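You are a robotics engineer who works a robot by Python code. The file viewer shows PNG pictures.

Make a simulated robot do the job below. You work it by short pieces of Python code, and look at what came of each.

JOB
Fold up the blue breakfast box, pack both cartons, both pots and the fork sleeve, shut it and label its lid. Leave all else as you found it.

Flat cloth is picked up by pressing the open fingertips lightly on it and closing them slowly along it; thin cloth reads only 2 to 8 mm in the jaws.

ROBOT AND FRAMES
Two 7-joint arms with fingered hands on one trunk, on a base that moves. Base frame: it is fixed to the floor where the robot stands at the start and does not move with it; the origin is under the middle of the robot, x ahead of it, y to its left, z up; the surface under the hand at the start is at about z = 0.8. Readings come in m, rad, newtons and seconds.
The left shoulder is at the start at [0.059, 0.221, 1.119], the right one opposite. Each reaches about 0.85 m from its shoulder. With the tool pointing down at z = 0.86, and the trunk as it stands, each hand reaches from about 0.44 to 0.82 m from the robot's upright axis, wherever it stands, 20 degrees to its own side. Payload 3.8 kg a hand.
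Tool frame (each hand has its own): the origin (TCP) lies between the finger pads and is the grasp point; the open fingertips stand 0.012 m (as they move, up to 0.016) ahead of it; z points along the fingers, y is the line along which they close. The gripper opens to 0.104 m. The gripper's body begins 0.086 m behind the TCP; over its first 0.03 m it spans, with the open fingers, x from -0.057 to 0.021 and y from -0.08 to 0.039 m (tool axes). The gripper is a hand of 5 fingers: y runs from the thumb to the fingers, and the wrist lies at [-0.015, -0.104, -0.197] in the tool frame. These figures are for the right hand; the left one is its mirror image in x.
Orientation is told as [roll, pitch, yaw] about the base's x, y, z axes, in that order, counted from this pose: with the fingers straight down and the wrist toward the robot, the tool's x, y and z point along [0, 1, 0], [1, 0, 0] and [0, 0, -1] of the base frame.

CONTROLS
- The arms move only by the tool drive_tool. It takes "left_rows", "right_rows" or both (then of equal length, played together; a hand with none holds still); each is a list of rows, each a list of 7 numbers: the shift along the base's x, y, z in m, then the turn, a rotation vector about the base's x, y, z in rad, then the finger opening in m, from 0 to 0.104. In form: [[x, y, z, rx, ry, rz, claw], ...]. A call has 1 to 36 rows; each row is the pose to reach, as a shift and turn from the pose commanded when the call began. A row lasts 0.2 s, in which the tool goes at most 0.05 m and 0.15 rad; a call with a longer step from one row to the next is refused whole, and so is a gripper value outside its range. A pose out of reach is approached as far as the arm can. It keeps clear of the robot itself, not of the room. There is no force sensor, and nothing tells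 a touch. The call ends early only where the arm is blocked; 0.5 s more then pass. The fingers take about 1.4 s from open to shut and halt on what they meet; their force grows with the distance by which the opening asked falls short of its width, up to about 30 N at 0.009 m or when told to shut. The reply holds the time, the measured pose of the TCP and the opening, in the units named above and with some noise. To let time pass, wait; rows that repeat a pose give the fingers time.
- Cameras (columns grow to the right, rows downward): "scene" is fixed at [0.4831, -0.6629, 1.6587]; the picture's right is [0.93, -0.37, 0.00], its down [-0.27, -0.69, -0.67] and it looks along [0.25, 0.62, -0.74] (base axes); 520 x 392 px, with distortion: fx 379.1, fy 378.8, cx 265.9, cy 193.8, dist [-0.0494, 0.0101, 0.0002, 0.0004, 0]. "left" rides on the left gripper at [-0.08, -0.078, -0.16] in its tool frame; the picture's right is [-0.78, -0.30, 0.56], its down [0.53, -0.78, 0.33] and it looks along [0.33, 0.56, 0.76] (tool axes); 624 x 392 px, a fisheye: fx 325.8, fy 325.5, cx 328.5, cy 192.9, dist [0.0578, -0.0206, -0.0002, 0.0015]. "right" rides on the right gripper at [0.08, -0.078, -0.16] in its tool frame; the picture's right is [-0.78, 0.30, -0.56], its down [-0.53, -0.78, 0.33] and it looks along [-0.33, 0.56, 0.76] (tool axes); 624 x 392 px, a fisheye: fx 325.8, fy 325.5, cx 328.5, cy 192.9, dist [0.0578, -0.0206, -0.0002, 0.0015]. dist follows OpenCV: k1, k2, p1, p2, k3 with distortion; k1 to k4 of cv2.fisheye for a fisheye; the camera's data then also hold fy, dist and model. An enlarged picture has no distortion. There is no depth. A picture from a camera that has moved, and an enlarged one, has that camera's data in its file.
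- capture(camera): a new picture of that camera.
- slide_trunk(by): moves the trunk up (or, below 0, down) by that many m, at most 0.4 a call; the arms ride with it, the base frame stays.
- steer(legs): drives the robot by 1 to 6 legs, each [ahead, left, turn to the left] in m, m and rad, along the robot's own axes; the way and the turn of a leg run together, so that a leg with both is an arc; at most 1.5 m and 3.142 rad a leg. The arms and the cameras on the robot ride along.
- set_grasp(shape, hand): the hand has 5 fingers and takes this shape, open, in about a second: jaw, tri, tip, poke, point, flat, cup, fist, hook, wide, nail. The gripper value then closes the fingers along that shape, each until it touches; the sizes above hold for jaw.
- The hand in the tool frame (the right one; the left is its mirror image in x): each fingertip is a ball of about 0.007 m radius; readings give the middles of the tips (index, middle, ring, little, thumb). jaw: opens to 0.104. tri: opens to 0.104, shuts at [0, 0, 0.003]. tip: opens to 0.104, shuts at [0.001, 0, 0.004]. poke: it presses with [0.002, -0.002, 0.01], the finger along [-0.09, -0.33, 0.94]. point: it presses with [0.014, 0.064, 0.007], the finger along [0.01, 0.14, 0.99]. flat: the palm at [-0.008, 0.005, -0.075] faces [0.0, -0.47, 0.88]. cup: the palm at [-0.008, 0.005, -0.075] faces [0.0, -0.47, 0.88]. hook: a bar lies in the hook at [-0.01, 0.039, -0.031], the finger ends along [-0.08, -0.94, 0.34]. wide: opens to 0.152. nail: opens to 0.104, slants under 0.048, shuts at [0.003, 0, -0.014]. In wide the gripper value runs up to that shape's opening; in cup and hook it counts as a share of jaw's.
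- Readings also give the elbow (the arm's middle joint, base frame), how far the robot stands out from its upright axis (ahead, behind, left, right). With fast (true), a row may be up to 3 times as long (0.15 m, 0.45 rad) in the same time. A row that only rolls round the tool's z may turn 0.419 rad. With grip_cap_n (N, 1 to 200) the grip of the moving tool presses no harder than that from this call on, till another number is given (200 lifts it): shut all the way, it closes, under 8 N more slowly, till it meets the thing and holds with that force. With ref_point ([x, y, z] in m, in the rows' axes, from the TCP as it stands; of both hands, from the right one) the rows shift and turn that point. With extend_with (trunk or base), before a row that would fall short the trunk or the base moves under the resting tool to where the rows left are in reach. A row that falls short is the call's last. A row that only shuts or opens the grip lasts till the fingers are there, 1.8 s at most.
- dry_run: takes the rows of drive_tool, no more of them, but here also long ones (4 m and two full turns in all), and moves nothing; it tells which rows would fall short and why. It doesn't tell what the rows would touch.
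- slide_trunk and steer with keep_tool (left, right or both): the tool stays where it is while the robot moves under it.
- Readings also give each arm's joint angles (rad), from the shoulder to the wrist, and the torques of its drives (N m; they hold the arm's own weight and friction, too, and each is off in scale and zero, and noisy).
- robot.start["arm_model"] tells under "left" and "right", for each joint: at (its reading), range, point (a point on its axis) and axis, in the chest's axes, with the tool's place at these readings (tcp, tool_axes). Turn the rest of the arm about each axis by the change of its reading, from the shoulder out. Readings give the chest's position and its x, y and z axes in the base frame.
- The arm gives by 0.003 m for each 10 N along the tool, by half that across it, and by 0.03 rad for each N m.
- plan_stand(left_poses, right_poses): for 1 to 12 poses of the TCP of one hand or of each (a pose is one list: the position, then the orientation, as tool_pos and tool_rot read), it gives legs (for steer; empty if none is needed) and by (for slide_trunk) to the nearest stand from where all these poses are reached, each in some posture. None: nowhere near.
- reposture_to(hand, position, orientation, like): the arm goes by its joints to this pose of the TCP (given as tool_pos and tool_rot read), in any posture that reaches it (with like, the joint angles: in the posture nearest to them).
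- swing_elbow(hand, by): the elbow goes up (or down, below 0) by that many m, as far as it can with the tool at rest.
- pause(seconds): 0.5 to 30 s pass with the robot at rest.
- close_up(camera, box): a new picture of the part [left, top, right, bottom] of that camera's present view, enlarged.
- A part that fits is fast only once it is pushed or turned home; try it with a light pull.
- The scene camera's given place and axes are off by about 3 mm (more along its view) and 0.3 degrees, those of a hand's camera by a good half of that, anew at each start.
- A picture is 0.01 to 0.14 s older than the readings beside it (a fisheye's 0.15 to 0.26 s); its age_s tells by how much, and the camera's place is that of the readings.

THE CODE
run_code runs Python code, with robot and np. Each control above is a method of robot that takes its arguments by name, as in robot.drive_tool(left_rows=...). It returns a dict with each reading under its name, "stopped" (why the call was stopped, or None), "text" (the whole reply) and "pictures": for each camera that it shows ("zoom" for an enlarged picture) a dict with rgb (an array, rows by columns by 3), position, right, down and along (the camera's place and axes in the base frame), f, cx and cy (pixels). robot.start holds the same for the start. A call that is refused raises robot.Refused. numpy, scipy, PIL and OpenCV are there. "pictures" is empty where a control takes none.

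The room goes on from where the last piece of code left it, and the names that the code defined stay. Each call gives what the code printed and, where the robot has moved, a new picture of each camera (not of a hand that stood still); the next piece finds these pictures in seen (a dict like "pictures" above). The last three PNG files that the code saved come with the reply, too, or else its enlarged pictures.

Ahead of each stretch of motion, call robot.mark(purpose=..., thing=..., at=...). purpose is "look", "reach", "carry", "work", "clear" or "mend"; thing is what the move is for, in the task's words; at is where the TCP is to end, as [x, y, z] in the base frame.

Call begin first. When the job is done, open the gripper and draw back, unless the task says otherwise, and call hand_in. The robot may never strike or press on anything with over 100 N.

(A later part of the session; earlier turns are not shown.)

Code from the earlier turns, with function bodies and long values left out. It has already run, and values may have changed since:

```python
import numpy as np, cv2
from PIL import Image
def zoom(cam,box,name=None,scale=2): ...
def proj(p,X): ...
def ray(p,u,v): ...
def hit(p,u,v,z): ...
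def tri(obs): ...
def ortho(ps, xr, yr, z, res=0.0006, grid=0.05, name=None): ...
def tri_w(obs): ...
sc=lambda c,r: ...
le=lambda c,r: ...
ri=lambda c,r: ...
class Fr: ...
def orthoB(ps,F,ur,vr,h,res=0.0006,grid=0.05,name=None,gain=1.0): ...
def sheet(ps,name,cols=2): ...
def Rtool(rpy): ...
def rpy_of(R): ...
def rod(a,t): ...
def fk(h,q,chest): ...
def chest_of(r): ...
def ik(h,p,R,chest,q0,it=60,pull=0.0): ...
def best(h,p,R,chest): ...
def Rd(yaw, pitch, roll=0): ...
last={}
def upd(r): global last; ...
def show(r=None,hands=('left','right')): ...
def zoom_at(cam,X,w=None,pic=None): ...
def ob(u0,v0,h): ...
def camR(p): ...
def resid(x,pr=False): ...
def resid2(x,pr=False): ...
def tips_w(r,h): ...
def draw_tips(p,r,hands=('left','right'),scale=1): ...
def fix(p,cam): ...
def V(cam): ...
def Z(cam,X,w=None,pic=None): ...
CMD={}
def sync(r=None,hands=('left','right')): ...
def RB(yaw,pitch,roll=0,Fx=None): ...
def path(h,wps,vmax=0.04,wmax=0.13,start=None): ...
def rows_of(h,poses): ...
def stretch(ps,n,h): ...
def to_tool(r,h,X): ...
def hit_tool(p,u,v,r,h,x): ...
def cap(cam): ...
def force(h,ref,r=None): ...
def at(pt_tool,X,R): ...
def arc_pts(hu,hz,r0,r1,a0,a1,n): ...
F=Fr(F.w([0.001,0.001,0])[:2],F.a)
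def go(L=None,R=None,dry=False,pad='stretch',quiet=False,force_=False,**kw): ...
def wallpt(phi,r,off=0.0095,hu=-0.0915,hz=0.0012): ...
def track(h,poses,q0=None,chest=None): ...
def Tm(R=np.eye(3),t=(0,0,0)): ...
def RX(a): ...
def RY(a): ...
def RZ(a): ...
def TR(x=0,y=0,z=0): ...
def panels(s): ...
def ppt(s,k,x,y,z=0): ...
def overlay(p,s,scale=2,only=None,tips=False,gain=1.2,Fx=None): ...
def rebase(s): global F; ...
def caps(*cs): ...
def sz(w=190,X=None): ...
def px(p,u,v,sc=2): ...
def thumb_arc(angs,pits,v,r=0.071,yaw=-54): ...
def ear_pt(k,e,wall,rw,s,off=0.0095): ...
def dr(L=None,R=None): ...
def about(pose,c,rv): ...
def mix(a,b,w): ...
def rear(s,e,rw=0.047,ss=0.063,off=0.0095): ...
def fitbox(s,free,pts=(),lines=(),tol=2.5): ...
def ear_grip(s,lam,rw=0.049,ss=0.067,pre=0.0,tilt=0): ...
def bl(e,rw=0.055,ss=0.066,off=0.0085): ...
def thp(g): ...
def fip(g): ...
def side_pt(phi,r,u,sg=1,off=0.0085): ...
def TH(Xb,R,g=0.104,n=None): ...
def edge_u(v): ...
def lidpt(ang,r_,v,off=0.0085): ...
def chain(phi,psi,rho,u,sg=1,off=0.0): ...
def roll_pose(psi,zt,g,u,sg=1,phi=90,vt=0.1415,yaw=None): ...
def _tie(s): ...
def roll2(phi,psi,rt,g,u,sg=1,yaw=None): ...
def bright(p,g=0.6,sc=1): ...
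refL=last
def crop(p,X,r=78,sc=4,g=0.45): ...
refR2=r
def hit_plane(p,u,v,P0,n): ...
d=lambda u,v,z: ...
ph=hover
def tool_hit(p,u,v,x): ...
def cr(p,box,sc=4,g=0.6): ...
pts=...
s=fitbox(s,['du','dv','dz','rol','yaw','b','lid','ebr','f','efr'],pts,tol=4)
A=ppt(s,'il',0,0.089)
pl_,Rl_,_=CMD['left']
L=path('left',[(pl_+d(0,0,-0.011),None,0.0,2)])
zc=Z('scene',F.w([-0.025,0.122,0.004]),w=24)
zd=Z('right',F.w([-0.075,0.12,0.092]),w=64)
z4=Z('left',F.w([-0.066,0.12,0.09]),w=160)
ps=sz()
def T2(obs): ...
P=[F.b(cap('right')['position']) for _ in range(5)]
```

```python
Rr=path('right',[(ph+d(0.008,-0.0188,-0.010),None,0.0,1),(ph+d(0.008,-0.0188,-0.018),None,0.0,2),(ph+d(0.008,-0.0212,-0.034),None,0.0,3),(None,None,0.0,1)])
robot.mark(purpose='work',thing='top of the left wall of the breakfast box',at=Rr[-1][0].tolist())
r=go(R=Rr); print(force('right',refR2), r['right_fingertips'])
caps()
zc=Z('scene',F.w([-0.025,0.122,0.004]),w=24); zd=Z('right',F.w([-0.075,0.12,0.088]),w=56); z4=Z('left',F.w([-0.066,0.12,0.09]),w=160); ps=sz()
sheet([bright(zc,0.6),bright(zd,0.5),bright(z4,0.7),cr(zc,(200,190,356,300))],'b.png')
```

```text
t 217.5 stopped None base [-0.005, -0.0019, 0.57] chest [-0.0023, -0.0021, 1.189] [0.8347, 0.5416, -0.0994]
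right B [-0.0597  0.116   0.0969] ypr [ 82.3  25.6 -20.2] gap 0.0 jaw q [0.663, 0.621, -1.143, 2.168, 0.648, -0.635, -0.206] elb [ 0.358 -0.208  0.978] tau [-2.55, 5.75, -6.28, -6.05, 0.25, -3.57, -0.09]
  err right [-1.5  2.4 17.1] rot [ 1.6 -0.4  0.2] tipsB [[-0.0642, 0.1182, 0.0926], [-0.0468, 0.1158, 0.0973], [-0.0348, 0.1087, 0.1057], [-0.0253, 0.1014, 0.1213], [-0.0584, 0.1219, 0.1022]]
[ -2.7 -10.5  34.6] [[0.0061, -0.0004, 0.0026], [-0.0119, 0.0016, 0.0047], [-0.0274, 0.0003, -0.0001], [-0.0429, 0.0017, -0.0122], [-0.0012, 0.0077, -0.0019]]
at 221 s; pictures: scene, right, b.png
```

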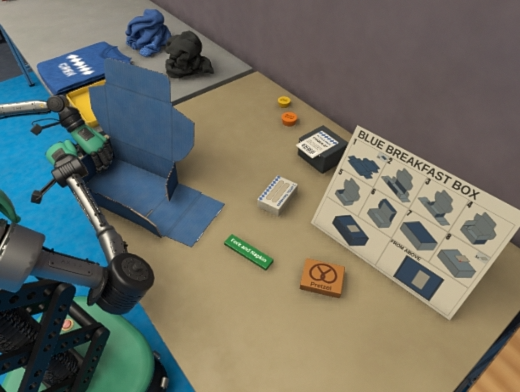

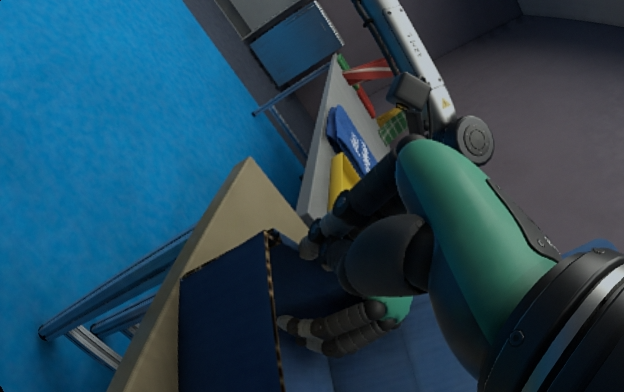

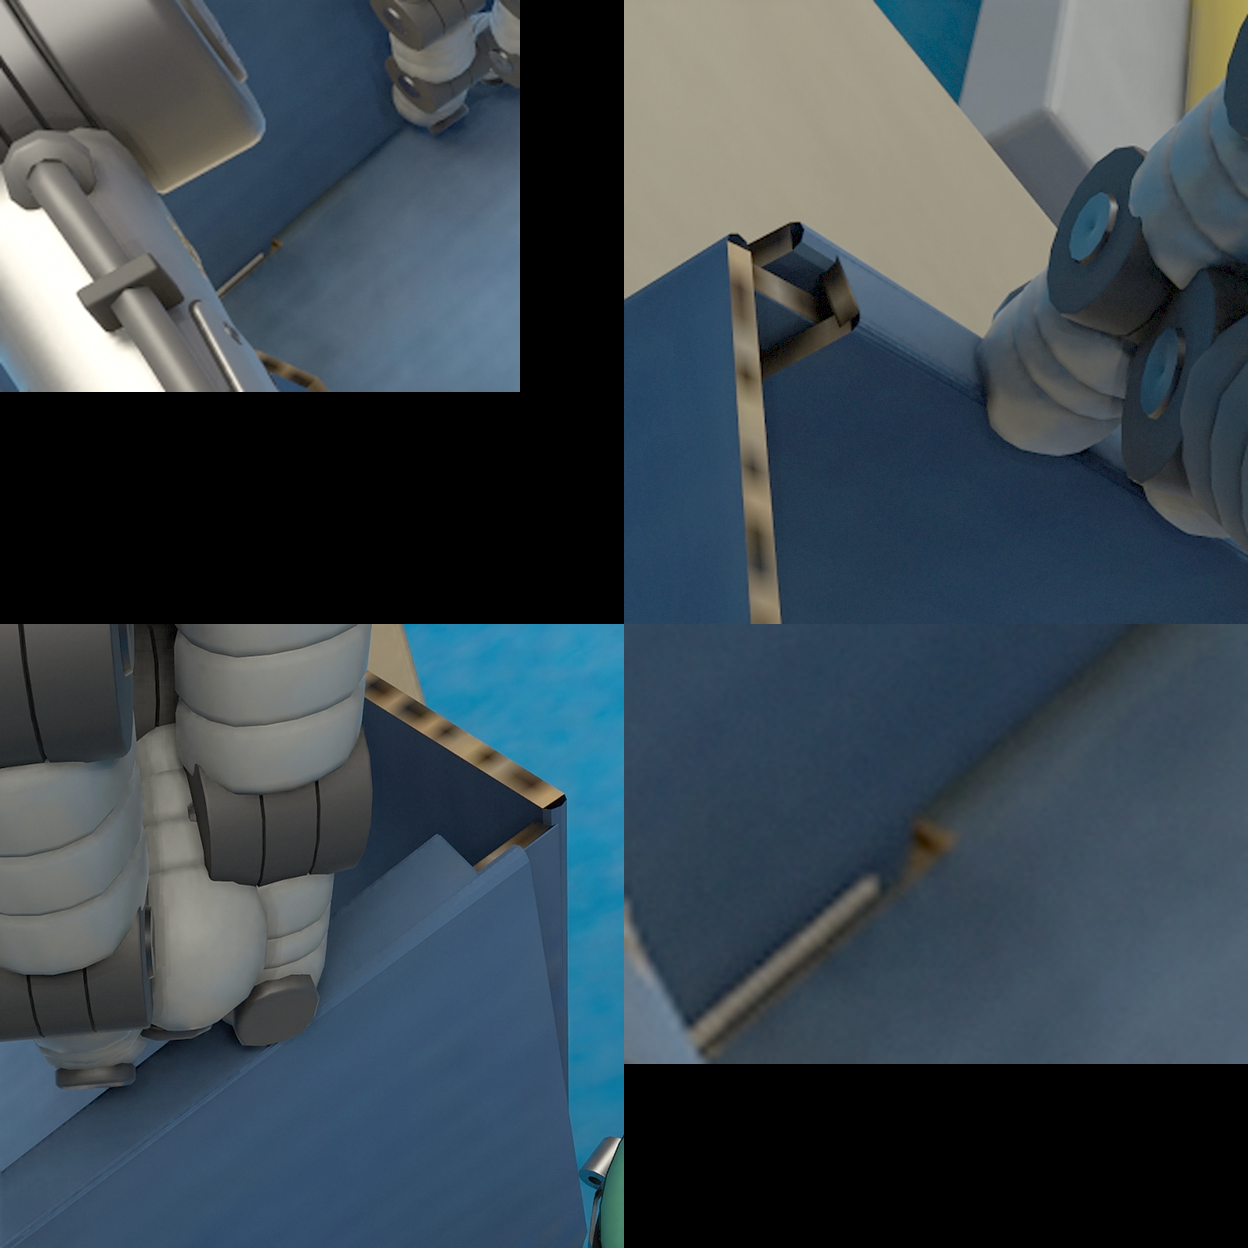

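```python
zs=[zc]
p=CMD['right'][0]
Rr=path('right',[(p+d(0,-0.0025,-0.009),None,0.0,2),(None,None,0.0,2)])
robot.mark(purpose='work',thing='top of the left wall of the breakfast box',at=Rr[-1][0].tolist())
try: r=go(R=Rr)
except RuntimeError as e: print(e)
print(force('right',refR2), last['text'][:60])
caps()
zc=Z('scene',F.w([-0.025,0.122,0.004]),w=24); zd=Z('right',F.w([-0.075,0.12,0.088]),w=56); z4=Z('left',F.w([-0.066,0.12,0.09]),w=160)
zs.append(zc)
sheet([bright(zc,0.6),bright(zd,0.5),bright(z4,0.7),np.vstack([cr(z_,(200,215,356,290)) for z_ in zs])],'b.png')
```

```text
t 223.6 stopped None base [-0.0051, -0.0019, 0.57] chest [-0.003, -0.0022, 1.1887] [0.8347, 0.5418, -0.0986]
right B [-0.0615  0.1139  0.0965] ypr [ 82.6  26.4 -20.6] gap 0.0 jaw q [0.66, 0.634, -1.147, 2.164, 0.654, -0.607, -0.216] elb [ 0.356 -0.213  0.978] tau [-6.48, 8.79, -10.48, -10.84, 0.12, -5.2, -0.22]
  err right [-3.4  2.8 25.7] rot [ 2.3 -0.9  0.3] tipsB [[-0.0661, 0.1161, 0.0922], [-0.0482, 0.1144, 0.0971], [-0.0366, 0.1065, 0.1054], [-0.0273, 0.0991, 0.121], [-0.0603, 0.1197, 0.1019]]
[ -5.3 -14.2  47.5] t: 223.6
left_tool_pos: [0.301, 0.3442, 0.8142]
left_tool_ro
at 227 s; pictures: scene, b.png
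```

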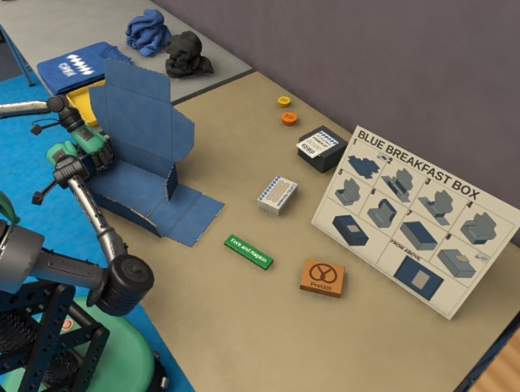

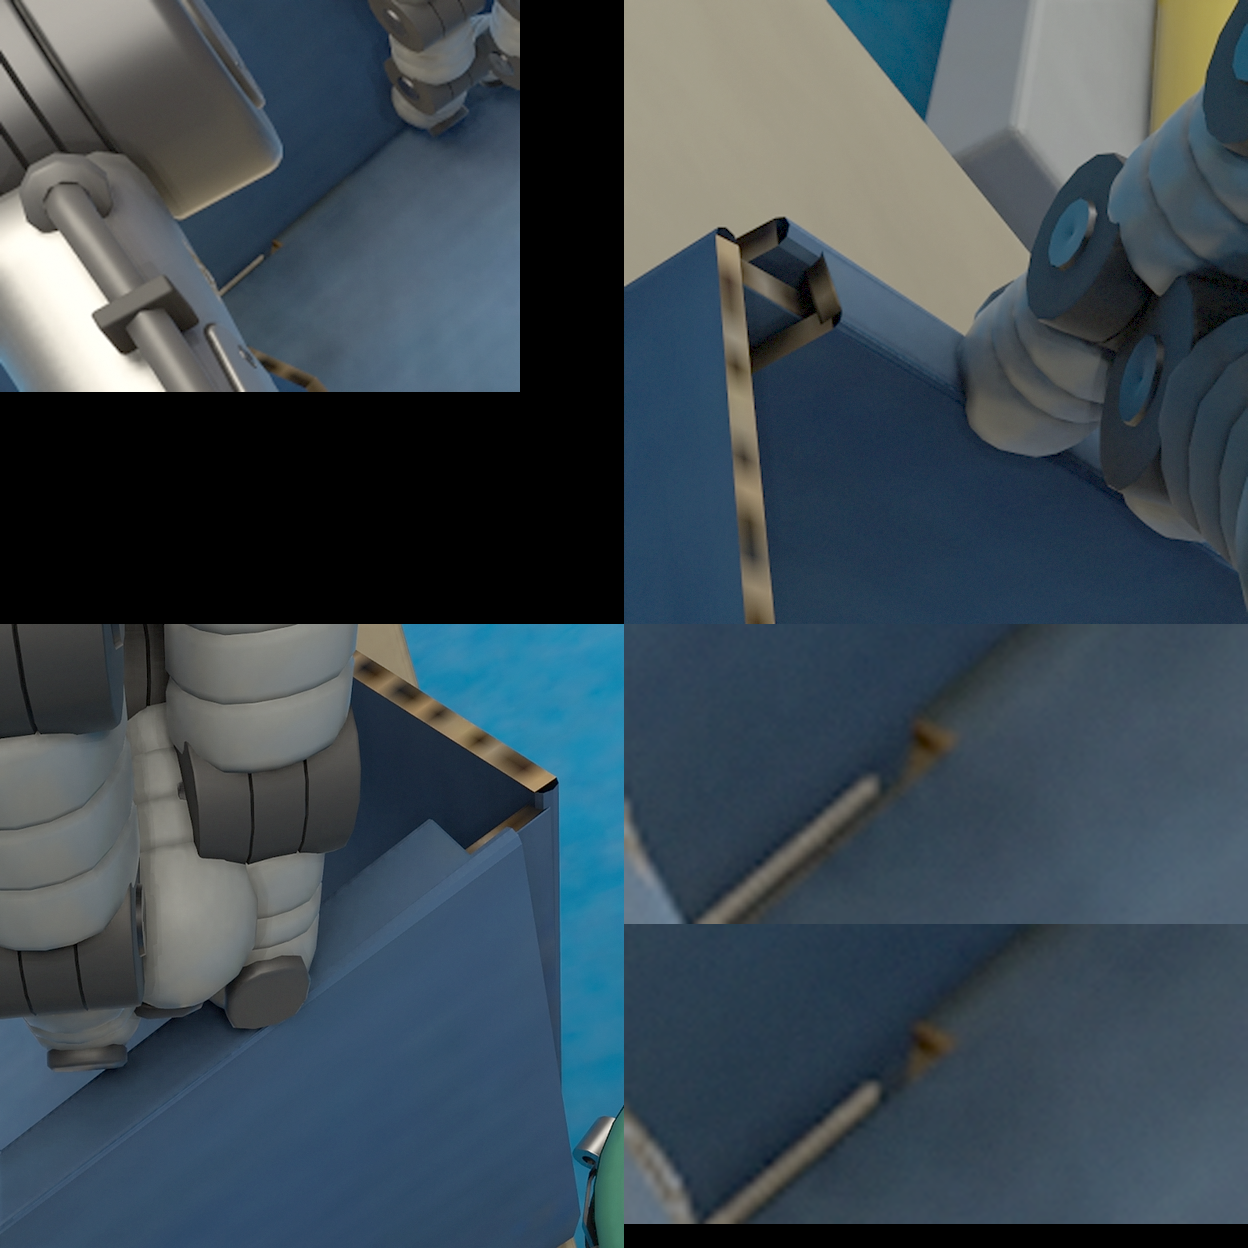

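```python
p=CMD['right'][0]
Rr=path('right',[(p+d(0.001,-0.002,-0.008),None,0.0,2),(None,None,0.0,2)])
robot.mark(purpose='work',thing='top of the left wall of the breakfast box',at=Rr[-1][0].tolist())
try: r=go(R=Rr)
except RuntimeError as e: print(e)
print(force('right',refR2), last['text'][:60])
zc=Z('scene',F.w([-0.025,0.122,0.004]),w=24); zd=Z('right',F.w([-0.075,0.12,0.088]),w=56); z4=Z('left',F.w([-0.066,0.12,0.09]),w=160)
zs.append(zc)
sheet([bright(zc,0.6),bright(zd,0.5),bright(z4,0.7),np.vstack([cr(z_,(200,225,356,277)) for z_ in zs])],'b.png')
```

```text
NOTE stopped in row 3 (right hand): the arm was blocked; the commanded pose is now the measured one t: 229.3
left_tool_pos: [0.3036, 0.3452, 0.8142]
left_tool_rot: [-0.06, -0.019, -0.924]
left_finger_gap: 0.0104
left_shape: jaw
left_fingertips: [[-0.0064, 0.0105, 0.0032], [0.0116, 0.01, 0.0014], [0.0275, 0.0094, -0.0006], [0.0431, 0.009, -0.012], [-0.0015, -0.0088, 0.0022]]
left_joint angles: [0.84, 0.85, -1.002, 1.688, -1.534, 1.124, 2.215]
left_joint torques: [8.0, 1.49, 6.58, 2.23, 0.1, -0.6,
t 229.3 stopped stopped in row 3 (right hand): the arm was blocked; the commanded pose is now the measured one base [-0.005, -0.0018, 0.57] chest [0.0003, 0.0003, 1.1888] [0.8345, 0.5414, -0.1023]
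left B [0.0213 0.1256 0.0142] ypr [-89.7   1.1  -3.4] gap 0.0104 jaw q [0.84, 0.85, -1.002, 1.688, -1.534, 1.124, 2.215] elb [-0.07   0.465  1.04 ] tau [8.0, 1.49, 6.58, 2.23, 0.1, -0.6, -0.22]
right B [-0.0573  0.1145  0.0967] ypr [ 82.8  26.9 -20.7] gap 0.0 jaw q [0.66, 0.639, -1.141, 2.169, 0.66, -0.595, -0.222] elb [ 0.355 -0.214  0.977] tau [8.53, -0.19, 3.62, 2.79, -0.21, 0.13, -0.09]
call ended early
[-1.7 -2.8  6.2] t: 229.3
left_tool_pos: [0.3036, 0.3452, 0.8142]
left_tool_r
at 231 s; pictures: scene, b.png
```

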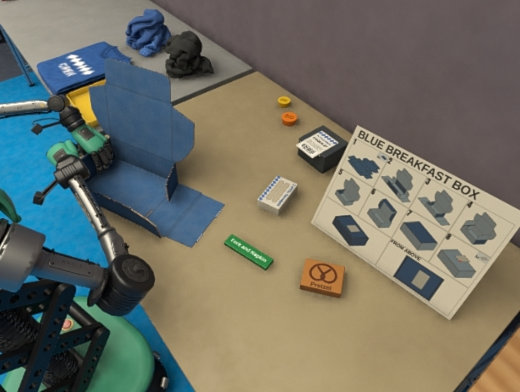

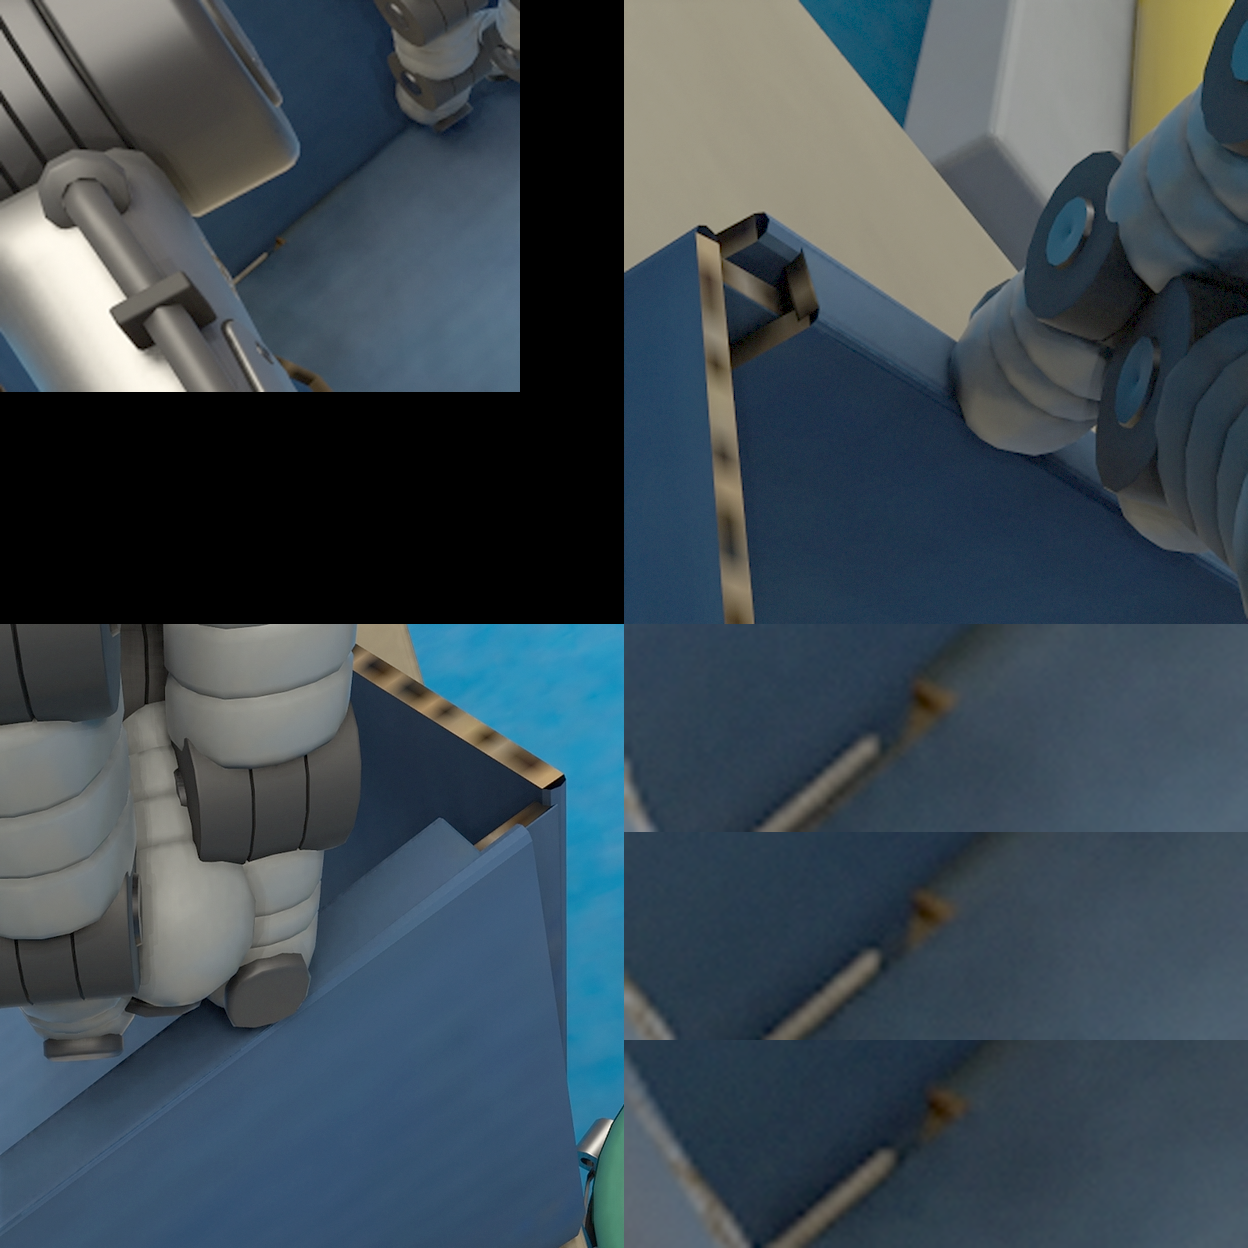

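```python
sync(); CMD['left'][2]=0.0; CMD['right'][2]=0.0
pl_,Rl_,_=CMD['left']; p=CMD['right'][0]
L=[(pl_+d(0,-0.001,0.001),Rl_,0.016),(pl_+d(0,-0.002,0.003),Rl_,0.028),(pl_+d(0,-0.002,0.005),Rl_,0.028),(pl_+d(0,-0.002,0.005),Rl_,0.028),(pl_+d(0,-0.002,0.005),Rl_,0.028)]
Rr=path('right',[(None,None,0.0,3),(p+d(0,-0.002,0.016),None,0.0,2)])
robot.mark(purpose='clear',thing='left wall of the breakfast box',at=Rr[-1][0].tolist())
r=go(L=L,R=Rr,grip_cap_n=200)
zc=Z('scene',F.w([-0.025,0.122,0.004]),w=24); caps(); zd=Z('right',F.w([-0.075,0.12,0.088]),w=56); z5=Z('right',F.w([0.02,0.122,0.01]),w=70)
zs.append(zc)
sheet([bright(zc,0.6),bright(zd,0.5),bright(z5,0.5),np.vstack([cr(z_,(200,225,356,277)) for z_ in zs[1:]])],'b.png')
```

```text
t 233.8 stopped None base [-0.0051, -0.0019, 0.57] chest [0.0001, 0.0, 1.1893] [0.8345, 0.5415, -0.1018]
left B [0.0227 0.1236 0.0175] ypr [-89.5   1.   -3.4] gap 0.0278 jaw q [0.846, 0.846, -1.0, 1.689, -1.536, 1.129, 2.224] elb [-0.065  0.46   1.041] tau [8.52, 1.29, 7.2, 2.73, 0.4, -0.52, -0.16]
right B [-0.0572  0.1123  0.1083] ypr [ 82.7  26.6 -20.7] gap 0.0 jaw q [0.679, 0.644, -1.129, 2.194, 0.677, -0.628, -0.209] elb [ 0.359 -0.216  0.983] tau [11.39, -0.73, 5.99, 4.65, -0.04, 0.79, -0.06]
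  err left [ 1.4 -0.  -1.7] rot [0.1 0.  0.2] tipsB [[0.0165, 0.103, 0.0142], [0.0332, 0.1022, 0.0144], [0.0495, 0.1031, 0.0167], [0.0663, 0.1, 0.0277], [0.0221, 0.1457, 0.0139]]
  err right [ 0.1 -0.2 -4.4] rot [-0.3  0.  -0.1] tipsB [[-0.0615, 0.117, 0.1033], [-0.0453, 0.1118, 0.1098], [-0.031, 0.107, 0.119], [-0.0233, 0.1014, 0.1341], [-0.0564, 0.1169, 0.1134]]
at 237 s; pictures: scene, right, left, b.png
```

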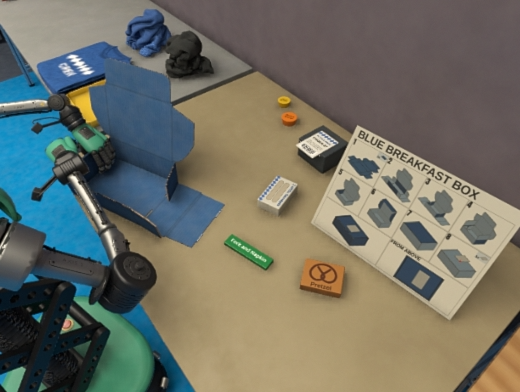

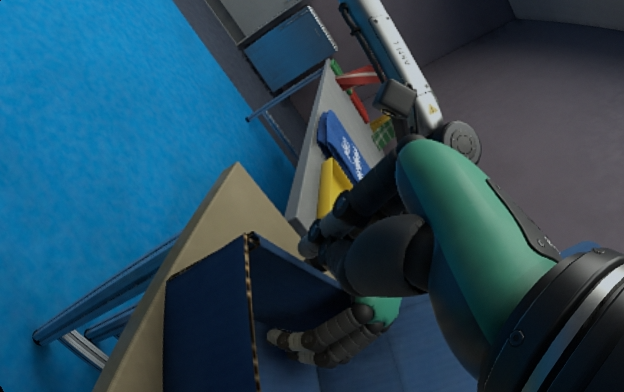

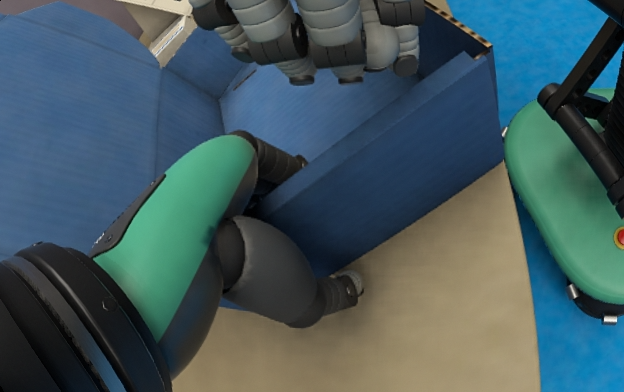

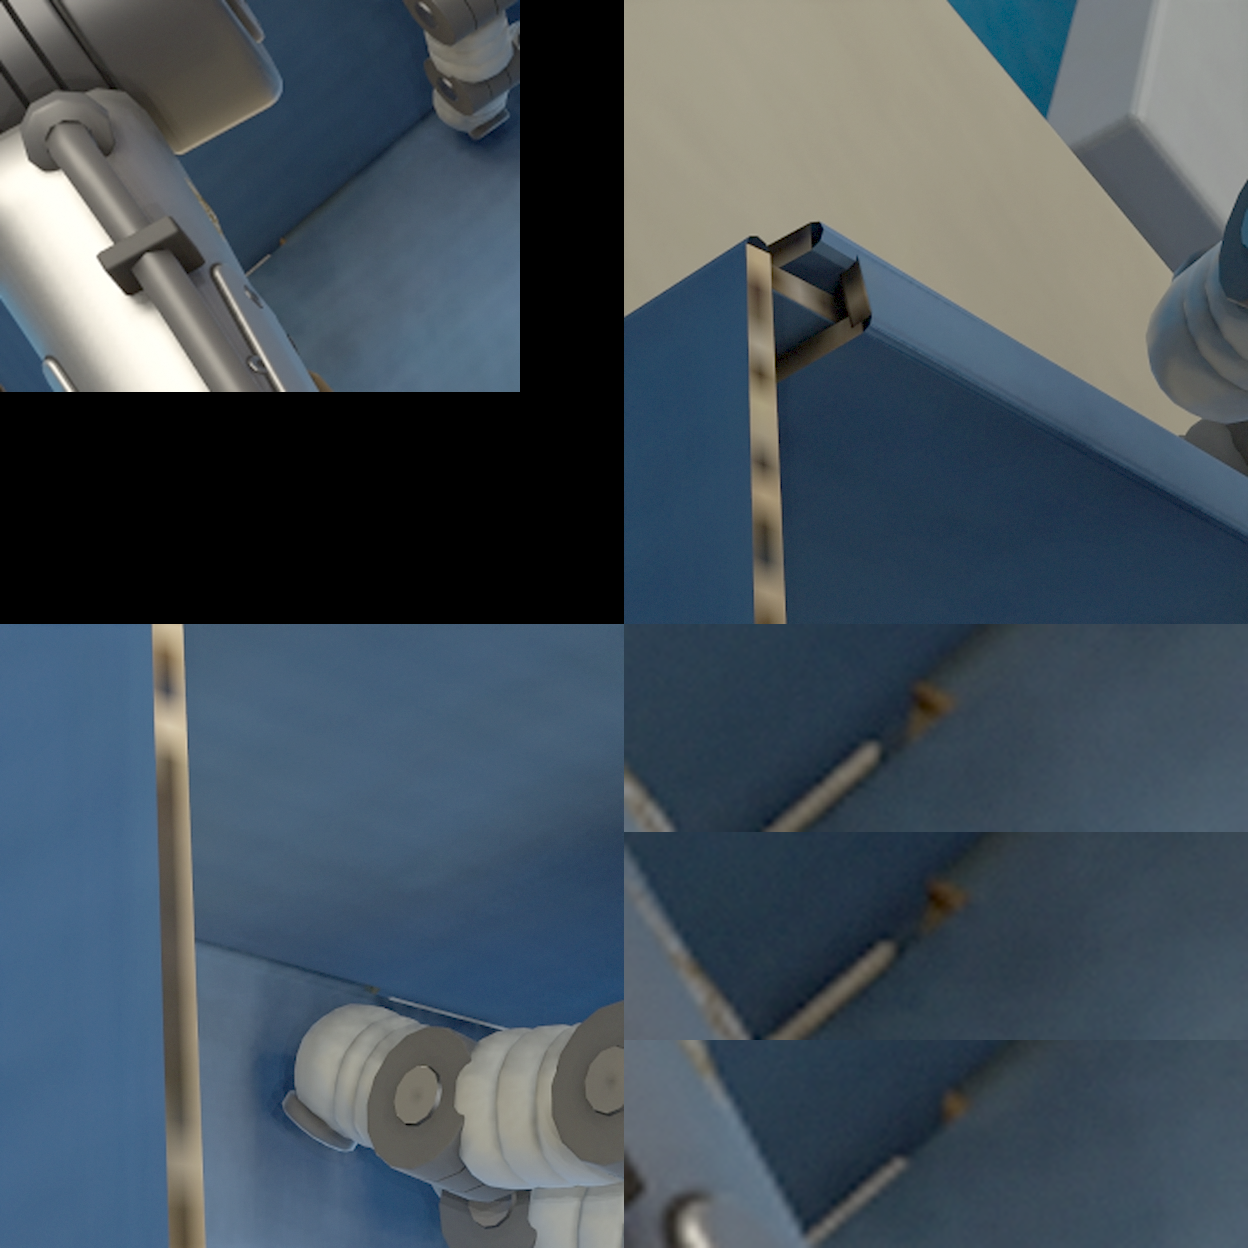

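```python
ps=sz(w=210,X=F.w([0.03,-0.05,0.06])); s.update(dz=0,rol=0,sl=82,il=98,f=87,b=87)
Image.fromarray(overlay(ps,s)).save('a.png')
```

```text
at 239 s; pictures: a.png
```

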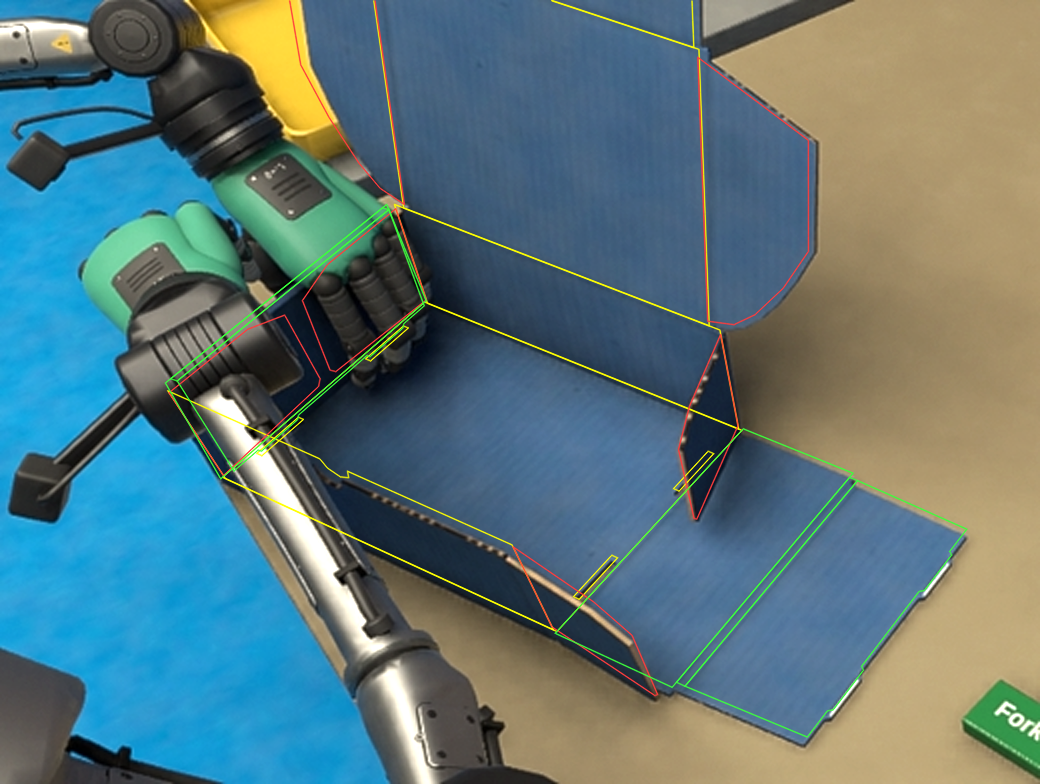

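```python
pts=[px(ps,967,537)+('ir',0.082,0.086),px(ps,804,744)+('ir',0.082,-0.086),px(ps,742,429)+('base',0.0915,-0.133),px(ps,818,141)+('dr',0.148,-0.075),px(ps,817,254)+('dr',0.078,-0.075),
     px(ps,696,520)+('ebr',0.005,-0.0865),px(ps,681,451)+('ebr',0.066,-0.0875),px(ps,723,331)+('b',0.084,-0.1305),px(ps,630,645)+('efr',0.066,0.0875),px(ps,655,698)+('efr',0.005,0.0865),px(ps,507,558)+('f',0.0822,0.1305),
     (zd,758-624,245,'f',0.0822,-0.1305),(zd,817-624,231,'ol',0.0845,0.093),(zc,285,241,'base',-0.0305,0.125)]
s=fitbox(s,['du','dv','yaw','b','lid','ebr','f','efr'],pts,tol=4)
BS=rebase(s); show()
print([round(edge_u(v),3) for v in (0.13,0,-0.13,-0.22,-0.3,-0.4,-0.5)])
def THR(Xb,R,g=0.104,n=None):
    w=(at(thp(g),F.w(Xb),R),R,g); return w if n is None else w+(n,)
wp=[THR([-0.07,0.06,0.125],RB(75,30,-15),0.03),THR([-0.10,-0.10,0.125],RB(58,36,-5),0.085),THR([-0.122,-0.185,0.105],RB(48,38,0)),THR([-0.120,-0.192,0.05],RB(48,38,0),n=2)]
n0=len(path('right',wp))
for e,yw in ((10,50),(30,56),(50,63),(70,70),(90,77),(110,84),(130,91),(149,97)):
    X=ear_pt('efr',e,BS['f'],0.046,0.060,0.009); wp.append(THR(X,RB(yw,38,-6*e/149))); print(e,X.round(3))
R1=path('right',wp)
wp=[]
for e,yw in ((125,97),(100,97),(82,97)):
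    X=ear_pt('efr',e,BS['f'],0.046,0.062,0.011); wp.append(THR(X,RB(yw,38,-10)))
wp.append(THR([0.0,-0.18,0.05],RB(99,38,-15)))
for e,yw in ((66,100),(90,100),(110,100),(130,100),(148,100)):
    X=ear_pt('ebr',e,BS['b'],0.046,0.060,0.009); wp.append(THR(X,RB(yw,38,-18))); print(e,X.round(3))
R2=path('right',wp,start=R1[-1])
print(n0,len(R1),len(R2))
m,em,out=track('right',R1+R2); print(m,em); print([F.b(o[2][3]).round(2).tolist() for o in out[::4]])
go(R=R1+R2,dry=True)
HP=np.array([[0.006,0.059,0.003],[-0.043,0.057,-0.019],[-0.055,0.04,-0.07],[-0.058,-0.03,-0.11],[0.08,-0.078,-0.16],[-0.015,-0.104,-0.197]])
for w in (R1[n0-1],R1[-1],R2[-1]): print(F.b(HP@w[1].T+w[0]).round(3).tolist())
print(ppt(BS,'lid',0.05,-0.1),ppt(BS,'lid',0.1,-0.1))
```

```text
{'du': np.float64(0.0116), 'dv': np.float64(-0.0078), 'yaw': np.float64(3.9), 'b': np.float64(85.7), 'lid': np.float64(-11.6), 'ebr': np.float64(70.3), 'f': np.float64(84.3), 'efr': np.float64(-6.8)} rms mm 1.06
t 233.8 stopped None base [-0.0051, -0.0019, 0.57] chest [0.0001, 0.0, 1.1893] [0.8345, 0.5415, -0.1018]
left B [0.02   0.1304 0.0175] ypr [-93.4   1.   -3.4] gap 0.0278 jaw q [0.846, 0.846, -1.0, 1.689, -1.536, 1.129, 2.224] elb [-0.065  0.46   1.041] tau [8.52, 1.29, 7.2, 2.73, 0.4, -0.52, -0.16]
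right B [-0.0605  0.1246  0.1083] ypr [ 78.8  26.6 -20.7] gap 0.0 jaw q [0.679, 0.644, -1.129, 2.194, 0.677, -0.628, -0.209] elb [ 0.359 -0.216  0.983] tau [11.39, -0.73, 5.99, 4.65, -0.04, 0.79, -0.06]
[np.float64(-0.095), np.float64(-0.152), np.float64(-0.208), np.float64(-0.247), np.float64(-0.282), np.float64(-0.326), np.float64(-0.369)]
10 [-0.094 -0.191  0.047]
30 [-0.074 -0.187  0.049]
50 [-0.056 -0.176  0.051]
70 [-0.043 -0.159  0.052]
90 [-0.036 -0.14   0.053]
110 [-0.037 -0.118  0.053]
130 [-0.045 -0.099  0.052]
149 [-0.058 -0.084  0.051]
66 [ 0.044 -0.163  0.051]
90 [ 0.035 -0.14   0.052]
110 [ 0.036 -0.118  0.052]
130 [ 0.043 -0.099  0.051]
148 [ 0.056 -0.084  0.05 ]
11 19 11
0.12134516975468879 1.2106387197408664e-05
[[-0.31, -0.35, 0.2], [-0.4, -0.44, 0.31], [-0.52, -0.42, 0.29], [-0.48, -0.38, 0.2], [-0.38, -0.34, 0.16], [-0.36, -0.33, 0.16], [-0.32, -0.32, 0.17], [-0.3, -0.29, 0.16]]
dry 30 rows: every row is in reach
[[-0.062, -0.118, 0.122], [-0.036, -0.162, 0.138], [-0.057, -0.204, 0.168], [-0.108, -0.265, 0.156], [-0.257, -0.224, 0.166], [-0.215, -0.319, 0.179]]
[[-0.075, 0.009, 0.122], [-0.027, -0.004, 0.142], [-0.015, -0.048, 0.173], [-0.006, -0.127, 0.161], [-0.14, -0.204, 0.159], [-0.045, -0.242, 0.18]]
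[[0.034, 0.008, 0.12], [0.077, -0.009, 0.147], [0.081, -0.054, 0.178], [0.085, -0.134, 0.166], [-0.052, -0.2, 0.14], [0.036, -0.245, 0.175]]
[ 0.11159628 -0.1         0.13303504] [ 0.12533244 -0.1         0.18111121]
at 242 s; pictures: scene
```

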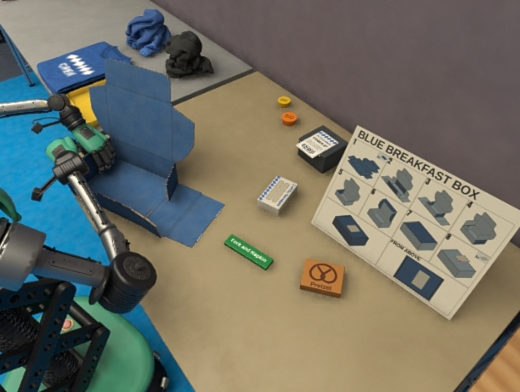

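```python
wp=[THR([-0.07,0.06,0.125],RB(76,30,-15),0.03),THR([-0.095,-0.10,0.125],RB(66,36,-6),0.085),THR([-0.122,-0.185,0.108],RB(60,38,0)),THR([-0.121,-0.192,0.05],RB(60,38,0),n=2)]
A=path('right',wp)
wp=[]
for e,yw in ((10,61),(30,65),(50,70),(70,75),(90,80),(110,86),(130,92),(149,97)):
    X=ear_pt('efr',e,BS['f'],0.046,0.060,0.009); wp.append(THR(X,RB(yw,38,-6*e/149)))
B=path('right',wp,start=A[-1])
pl_,Rl_,_=CMD['left']
L=path('left',[(pl_+d(0,0.0005,-0.008),None,0.018,2),(pl_+d(0,0.0005,-0.009),None,0.0,2),(pl_+d(0,0.0005,-0.018),None,0.0,2)])
robot.mark(purpose='reach',thing='front-right ear of the breakfast box',at=A[-1][0].tolist())
r=go(L=L,R=A,pad='hold'); print(force('left',refL))
robot.mark(purpose='work',thing='front-right ear of the breakfast box',at=B[-1][0].tolist())
r=go(R=B)
caps()
s=dict(BS); s.update(efr=149)
ps=sz(w=210,X=F.w([0.02,-0.05,0.06])); Image.fromarray(overlay(ps,s)).save('a.png')
Image.fromarray(overlay(V('right'),s)).save('b.png')
```

```text
t 246.1 stopped None base [-0.0051, -0.002, 0.57] chest [-0.002, -0.0025, 1.19] [0.8349, 0.5417, -0.0978]
left B [0.0198 0.1261 0.0137] ypr [-93.7   2.1  -2.8] gap 0.0004 jaw q [0.834, 0.833, -1.0, 1.665, -1.529, 1.112, 2.19] elb [-0.066  0.459  1.037] tau [1.03, 3.46, -2.18, -2.59, -2.23, 1.12, -0.45]
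right B [-0.1041 -0.1527  0.0835] ypr [60.  37.8  0.1] gap 0.0961 jaw q [-0.405, 1.196, -0.005, 2.08, 2.485, -0.667, -1.672] elb [ 0.277 -0.41   1.079] tau [5.93, 5.08, 6.6, 3.16, 0.43, 0.0, 0.0]
  err left [ 1.3 -4.9 12.5] rot [-1.  -0.6 -0. ] tipsB [[0.0137, 0.1218, 0.0099], [0.0311, 0.1221, 0.0109], [0.0472, 0.1221, 0.0119], [0.0634, 0.1217, 0.0234], [0.0203, 0.1396, 0.0108]]
  err right [-5.3  0.  -4.3] rot [-0.2  0.2  0.1] tipsB [[-0.0853, -0.1088, 0.1163], [-0.0709, -0.1163, 0.1168], [-0.0564, -0.127, 0.1197], [-0.0512, -0.1442, 0.1321], [-0.1272, -0.1931, 0.0471]]
[ 3.2 -9.9 19. ]
t 249.6 stopped None base [-0.0051, -0.0019, 0.57] chest [-0.0012, -0.0022, 1.1906] [0.8347, 0.5417, -0.0994]
right B [-0.0652 -0.0391  0.0844] ypr [96.7 37.6 -5.8] gap 0.0925 jaw q [0.483, 0.784, -0.646, 1.749, 2.119, -1.187, -1.517] elb [ 0.347 -0.269  0.989] tau [11.55, 2.14, 6.1, 4.27, 0.8, 0.08, 0.01]
  err right [-1.5 -0.1 -4.1] rot [-0.4  0.1 -0.2] tipsB [[-0.0761, 0.0078, 0.1166], [-0.06, 0.0094, 0.1184], [-0.0423, 0.0083, 0.1228], [-0.0296, -0.0033, 0.1362], [-0.0607, -0.0816, 0.0484]]
at 252 s; pictures: scene, right, left, a.png, b.png
```

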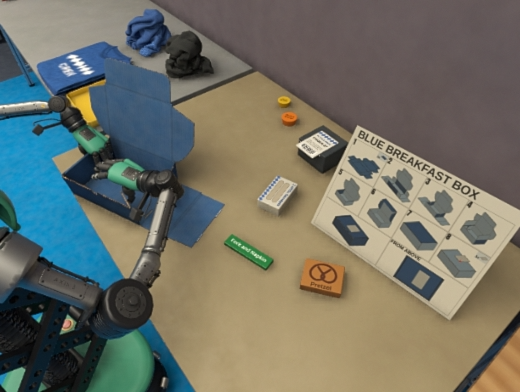

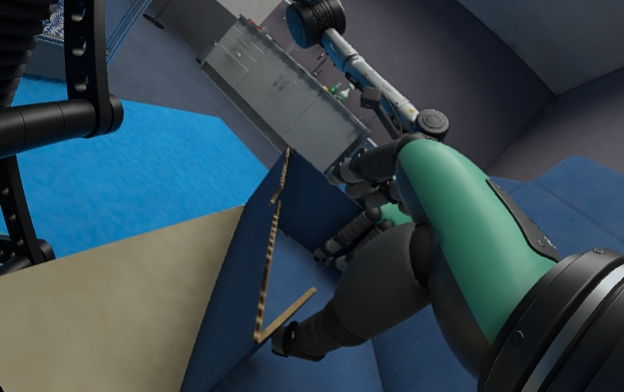

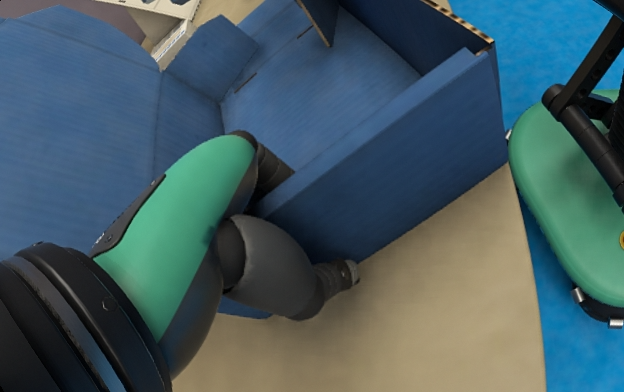

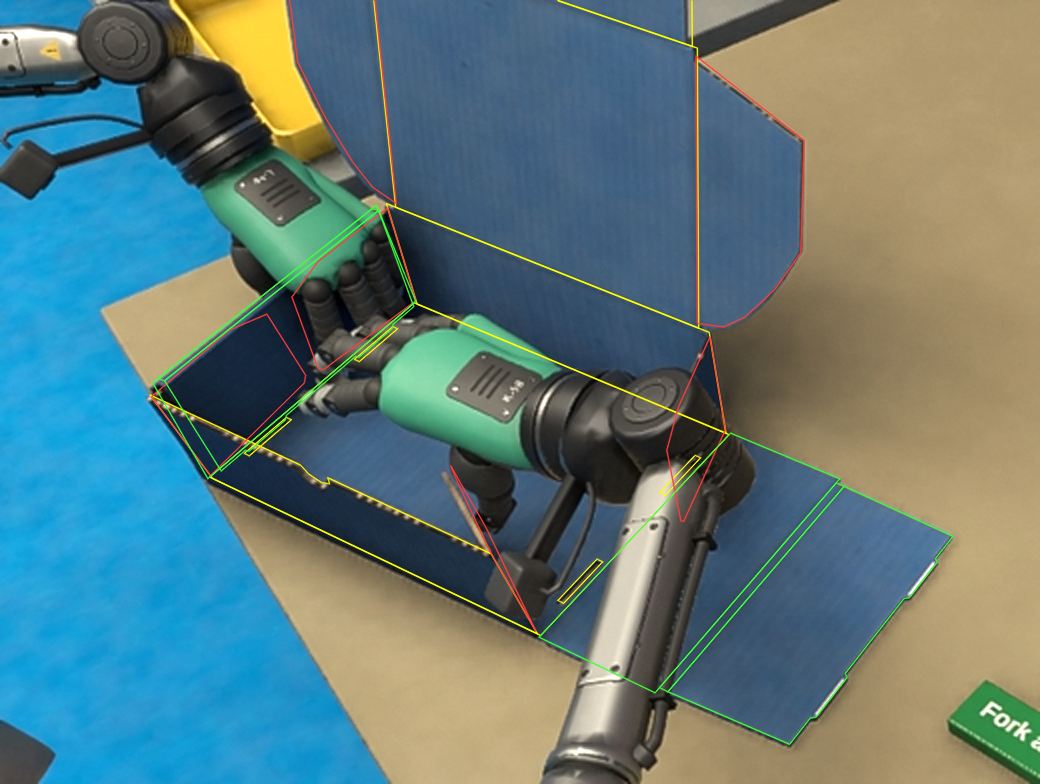

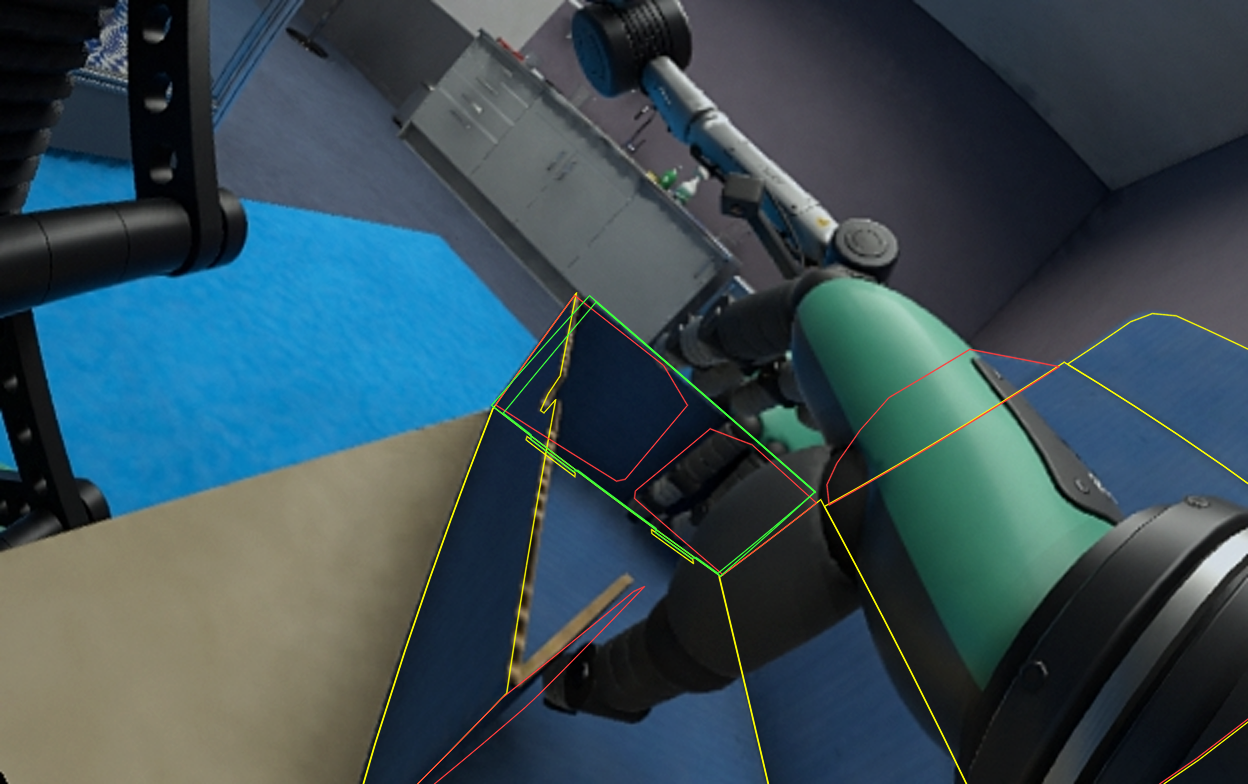

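```python
wp=[]
for e,yw in ((125,97),(100,97),(80,97)):
    X=ear_pt('efr',e,BS['f'],0.046,0.062,0.012); wp.append(THR(X,RB(yw,38,-10)))
wp.append(THR([0.0,-0.182,0.052],RB(99,38,-15)))
for e,yw in ((62,100),(88,100),(108,100),(128,100),(148,100)):
    X=ear_pt('ebr',e,BS['b'],0.048,0.060,0.009); wp.append(THR(X,RB(yw,38,-18)))
B=path('right',wp)
robot.mark(purpose='work',thing='back-right ear of the breakfast box',at=B[-1][0].tolist())
r=go(R=B); pe=cap('right')
wp=[]
for e in (122,98,76):
    X=ear_pt('ebr',e,BS['b'],0.048,0.060,0.012); wp.append(THR(X,RB(98,40,-14)))
wp.append(THR([0.01,-0.27,0.05],RB(93,45,-5),0.075)); wp.append(THR([0.0,-0.345,0.035],RB(90,48,0),0.06))
C=path('right',wp)
go(R=C,dry=True)
robot.mark(purpose='reach',thing='right side wall of the breakfast box',at=C[-1][0].tolist())
r=go(R=C)
caps()
s=dict(BS); s.update(efr=88,ebr=88)
ps=sz(w=230,X=F.w([0.02,-0.1,0.06])); Image.fromarray(overlay(ps,s)).save('a.png')
Image.fromarray(overlay(V('right'),s)).save('b.png')
```

```text
t 256.0 stopped None base [-0.0051, -0.0019, 0.57] chest [-0.0028, -0.0013, 1.1893] [0.8347, 0.5415, -0.1001]
right B [ 0.0452 -0.0415  0.0867] ypr [100.1  37.7 -17.6] gap 0.1025 jaw q [0.698, 0.557, -0.654, 1.37, 2.066, -1.236, -1.696] elb [ 0.365 -0.193  0.981] tau [14.9, 1.42, 6.54, 4.99, 0.76, 0.17, -0.02]
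  err right [-1.7 -1.5 -2.9] rot [-0.3  0.2  0.4] tipsB [[0.0323, 0.0054, 0.1182], [0.048, 0.0058, 0.1226], [0.0637, 0.0047, 0.1286], [0.0742, -0.0092, 0.1446], [0.0527, -0.0864, 0.0485]]
dry 10 rows: right hand would fall short: row 10 (row 10: joint 6 at its end (1 is at the shoulder); short by 0.028 m and 0.035 rad; the last pose is in reach with the trunk moved by -0.1 m; with extend_with the robot looks for a place from which the rows are in reach)
right fingertips at the last pose, as now bent (base frame): [[0.553, 0.014, 0.901], [0.565, 0.027, 0.902], [0.58, 0.036, 0.904], [0.601, 0.033, 0.914], [0.609, -0.043, 0.815]]
dry 10 rows: right hand would fall short: row 10 (row 10: joint 6 at its end (1 is at the shoulder); short by 0.028 m and 0.035 rad; the last pose is in reach with the trunk moved by -0.1 m; with extend_with the robot looks for a place from which the rows are in reach)
right fingertips at the last pose, as now bent (base frame): [[0.553, 0.014, 0.901], [0.565, 0.027, 0.902], [0.58, 0.036, 0.904], [0.601, 0.033, 0.914], [0.609, -0.043, 0.815]]
Traceback (most recent call last):
  File "code114", line 18, in <module>
    r=go(R=C)
  File "code34", line 12, in go
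    if not ok and not force_: raise RuntimeError('not in reach; nothing moved')
                              ^^^^^^^^^^^^^^^^^^^^^^^^^^^^^^^^^^^^^^^^^^^^^^^^^
RuntimeError: not in reach; nothing moved
at 256 s; pictures: scene, right
```

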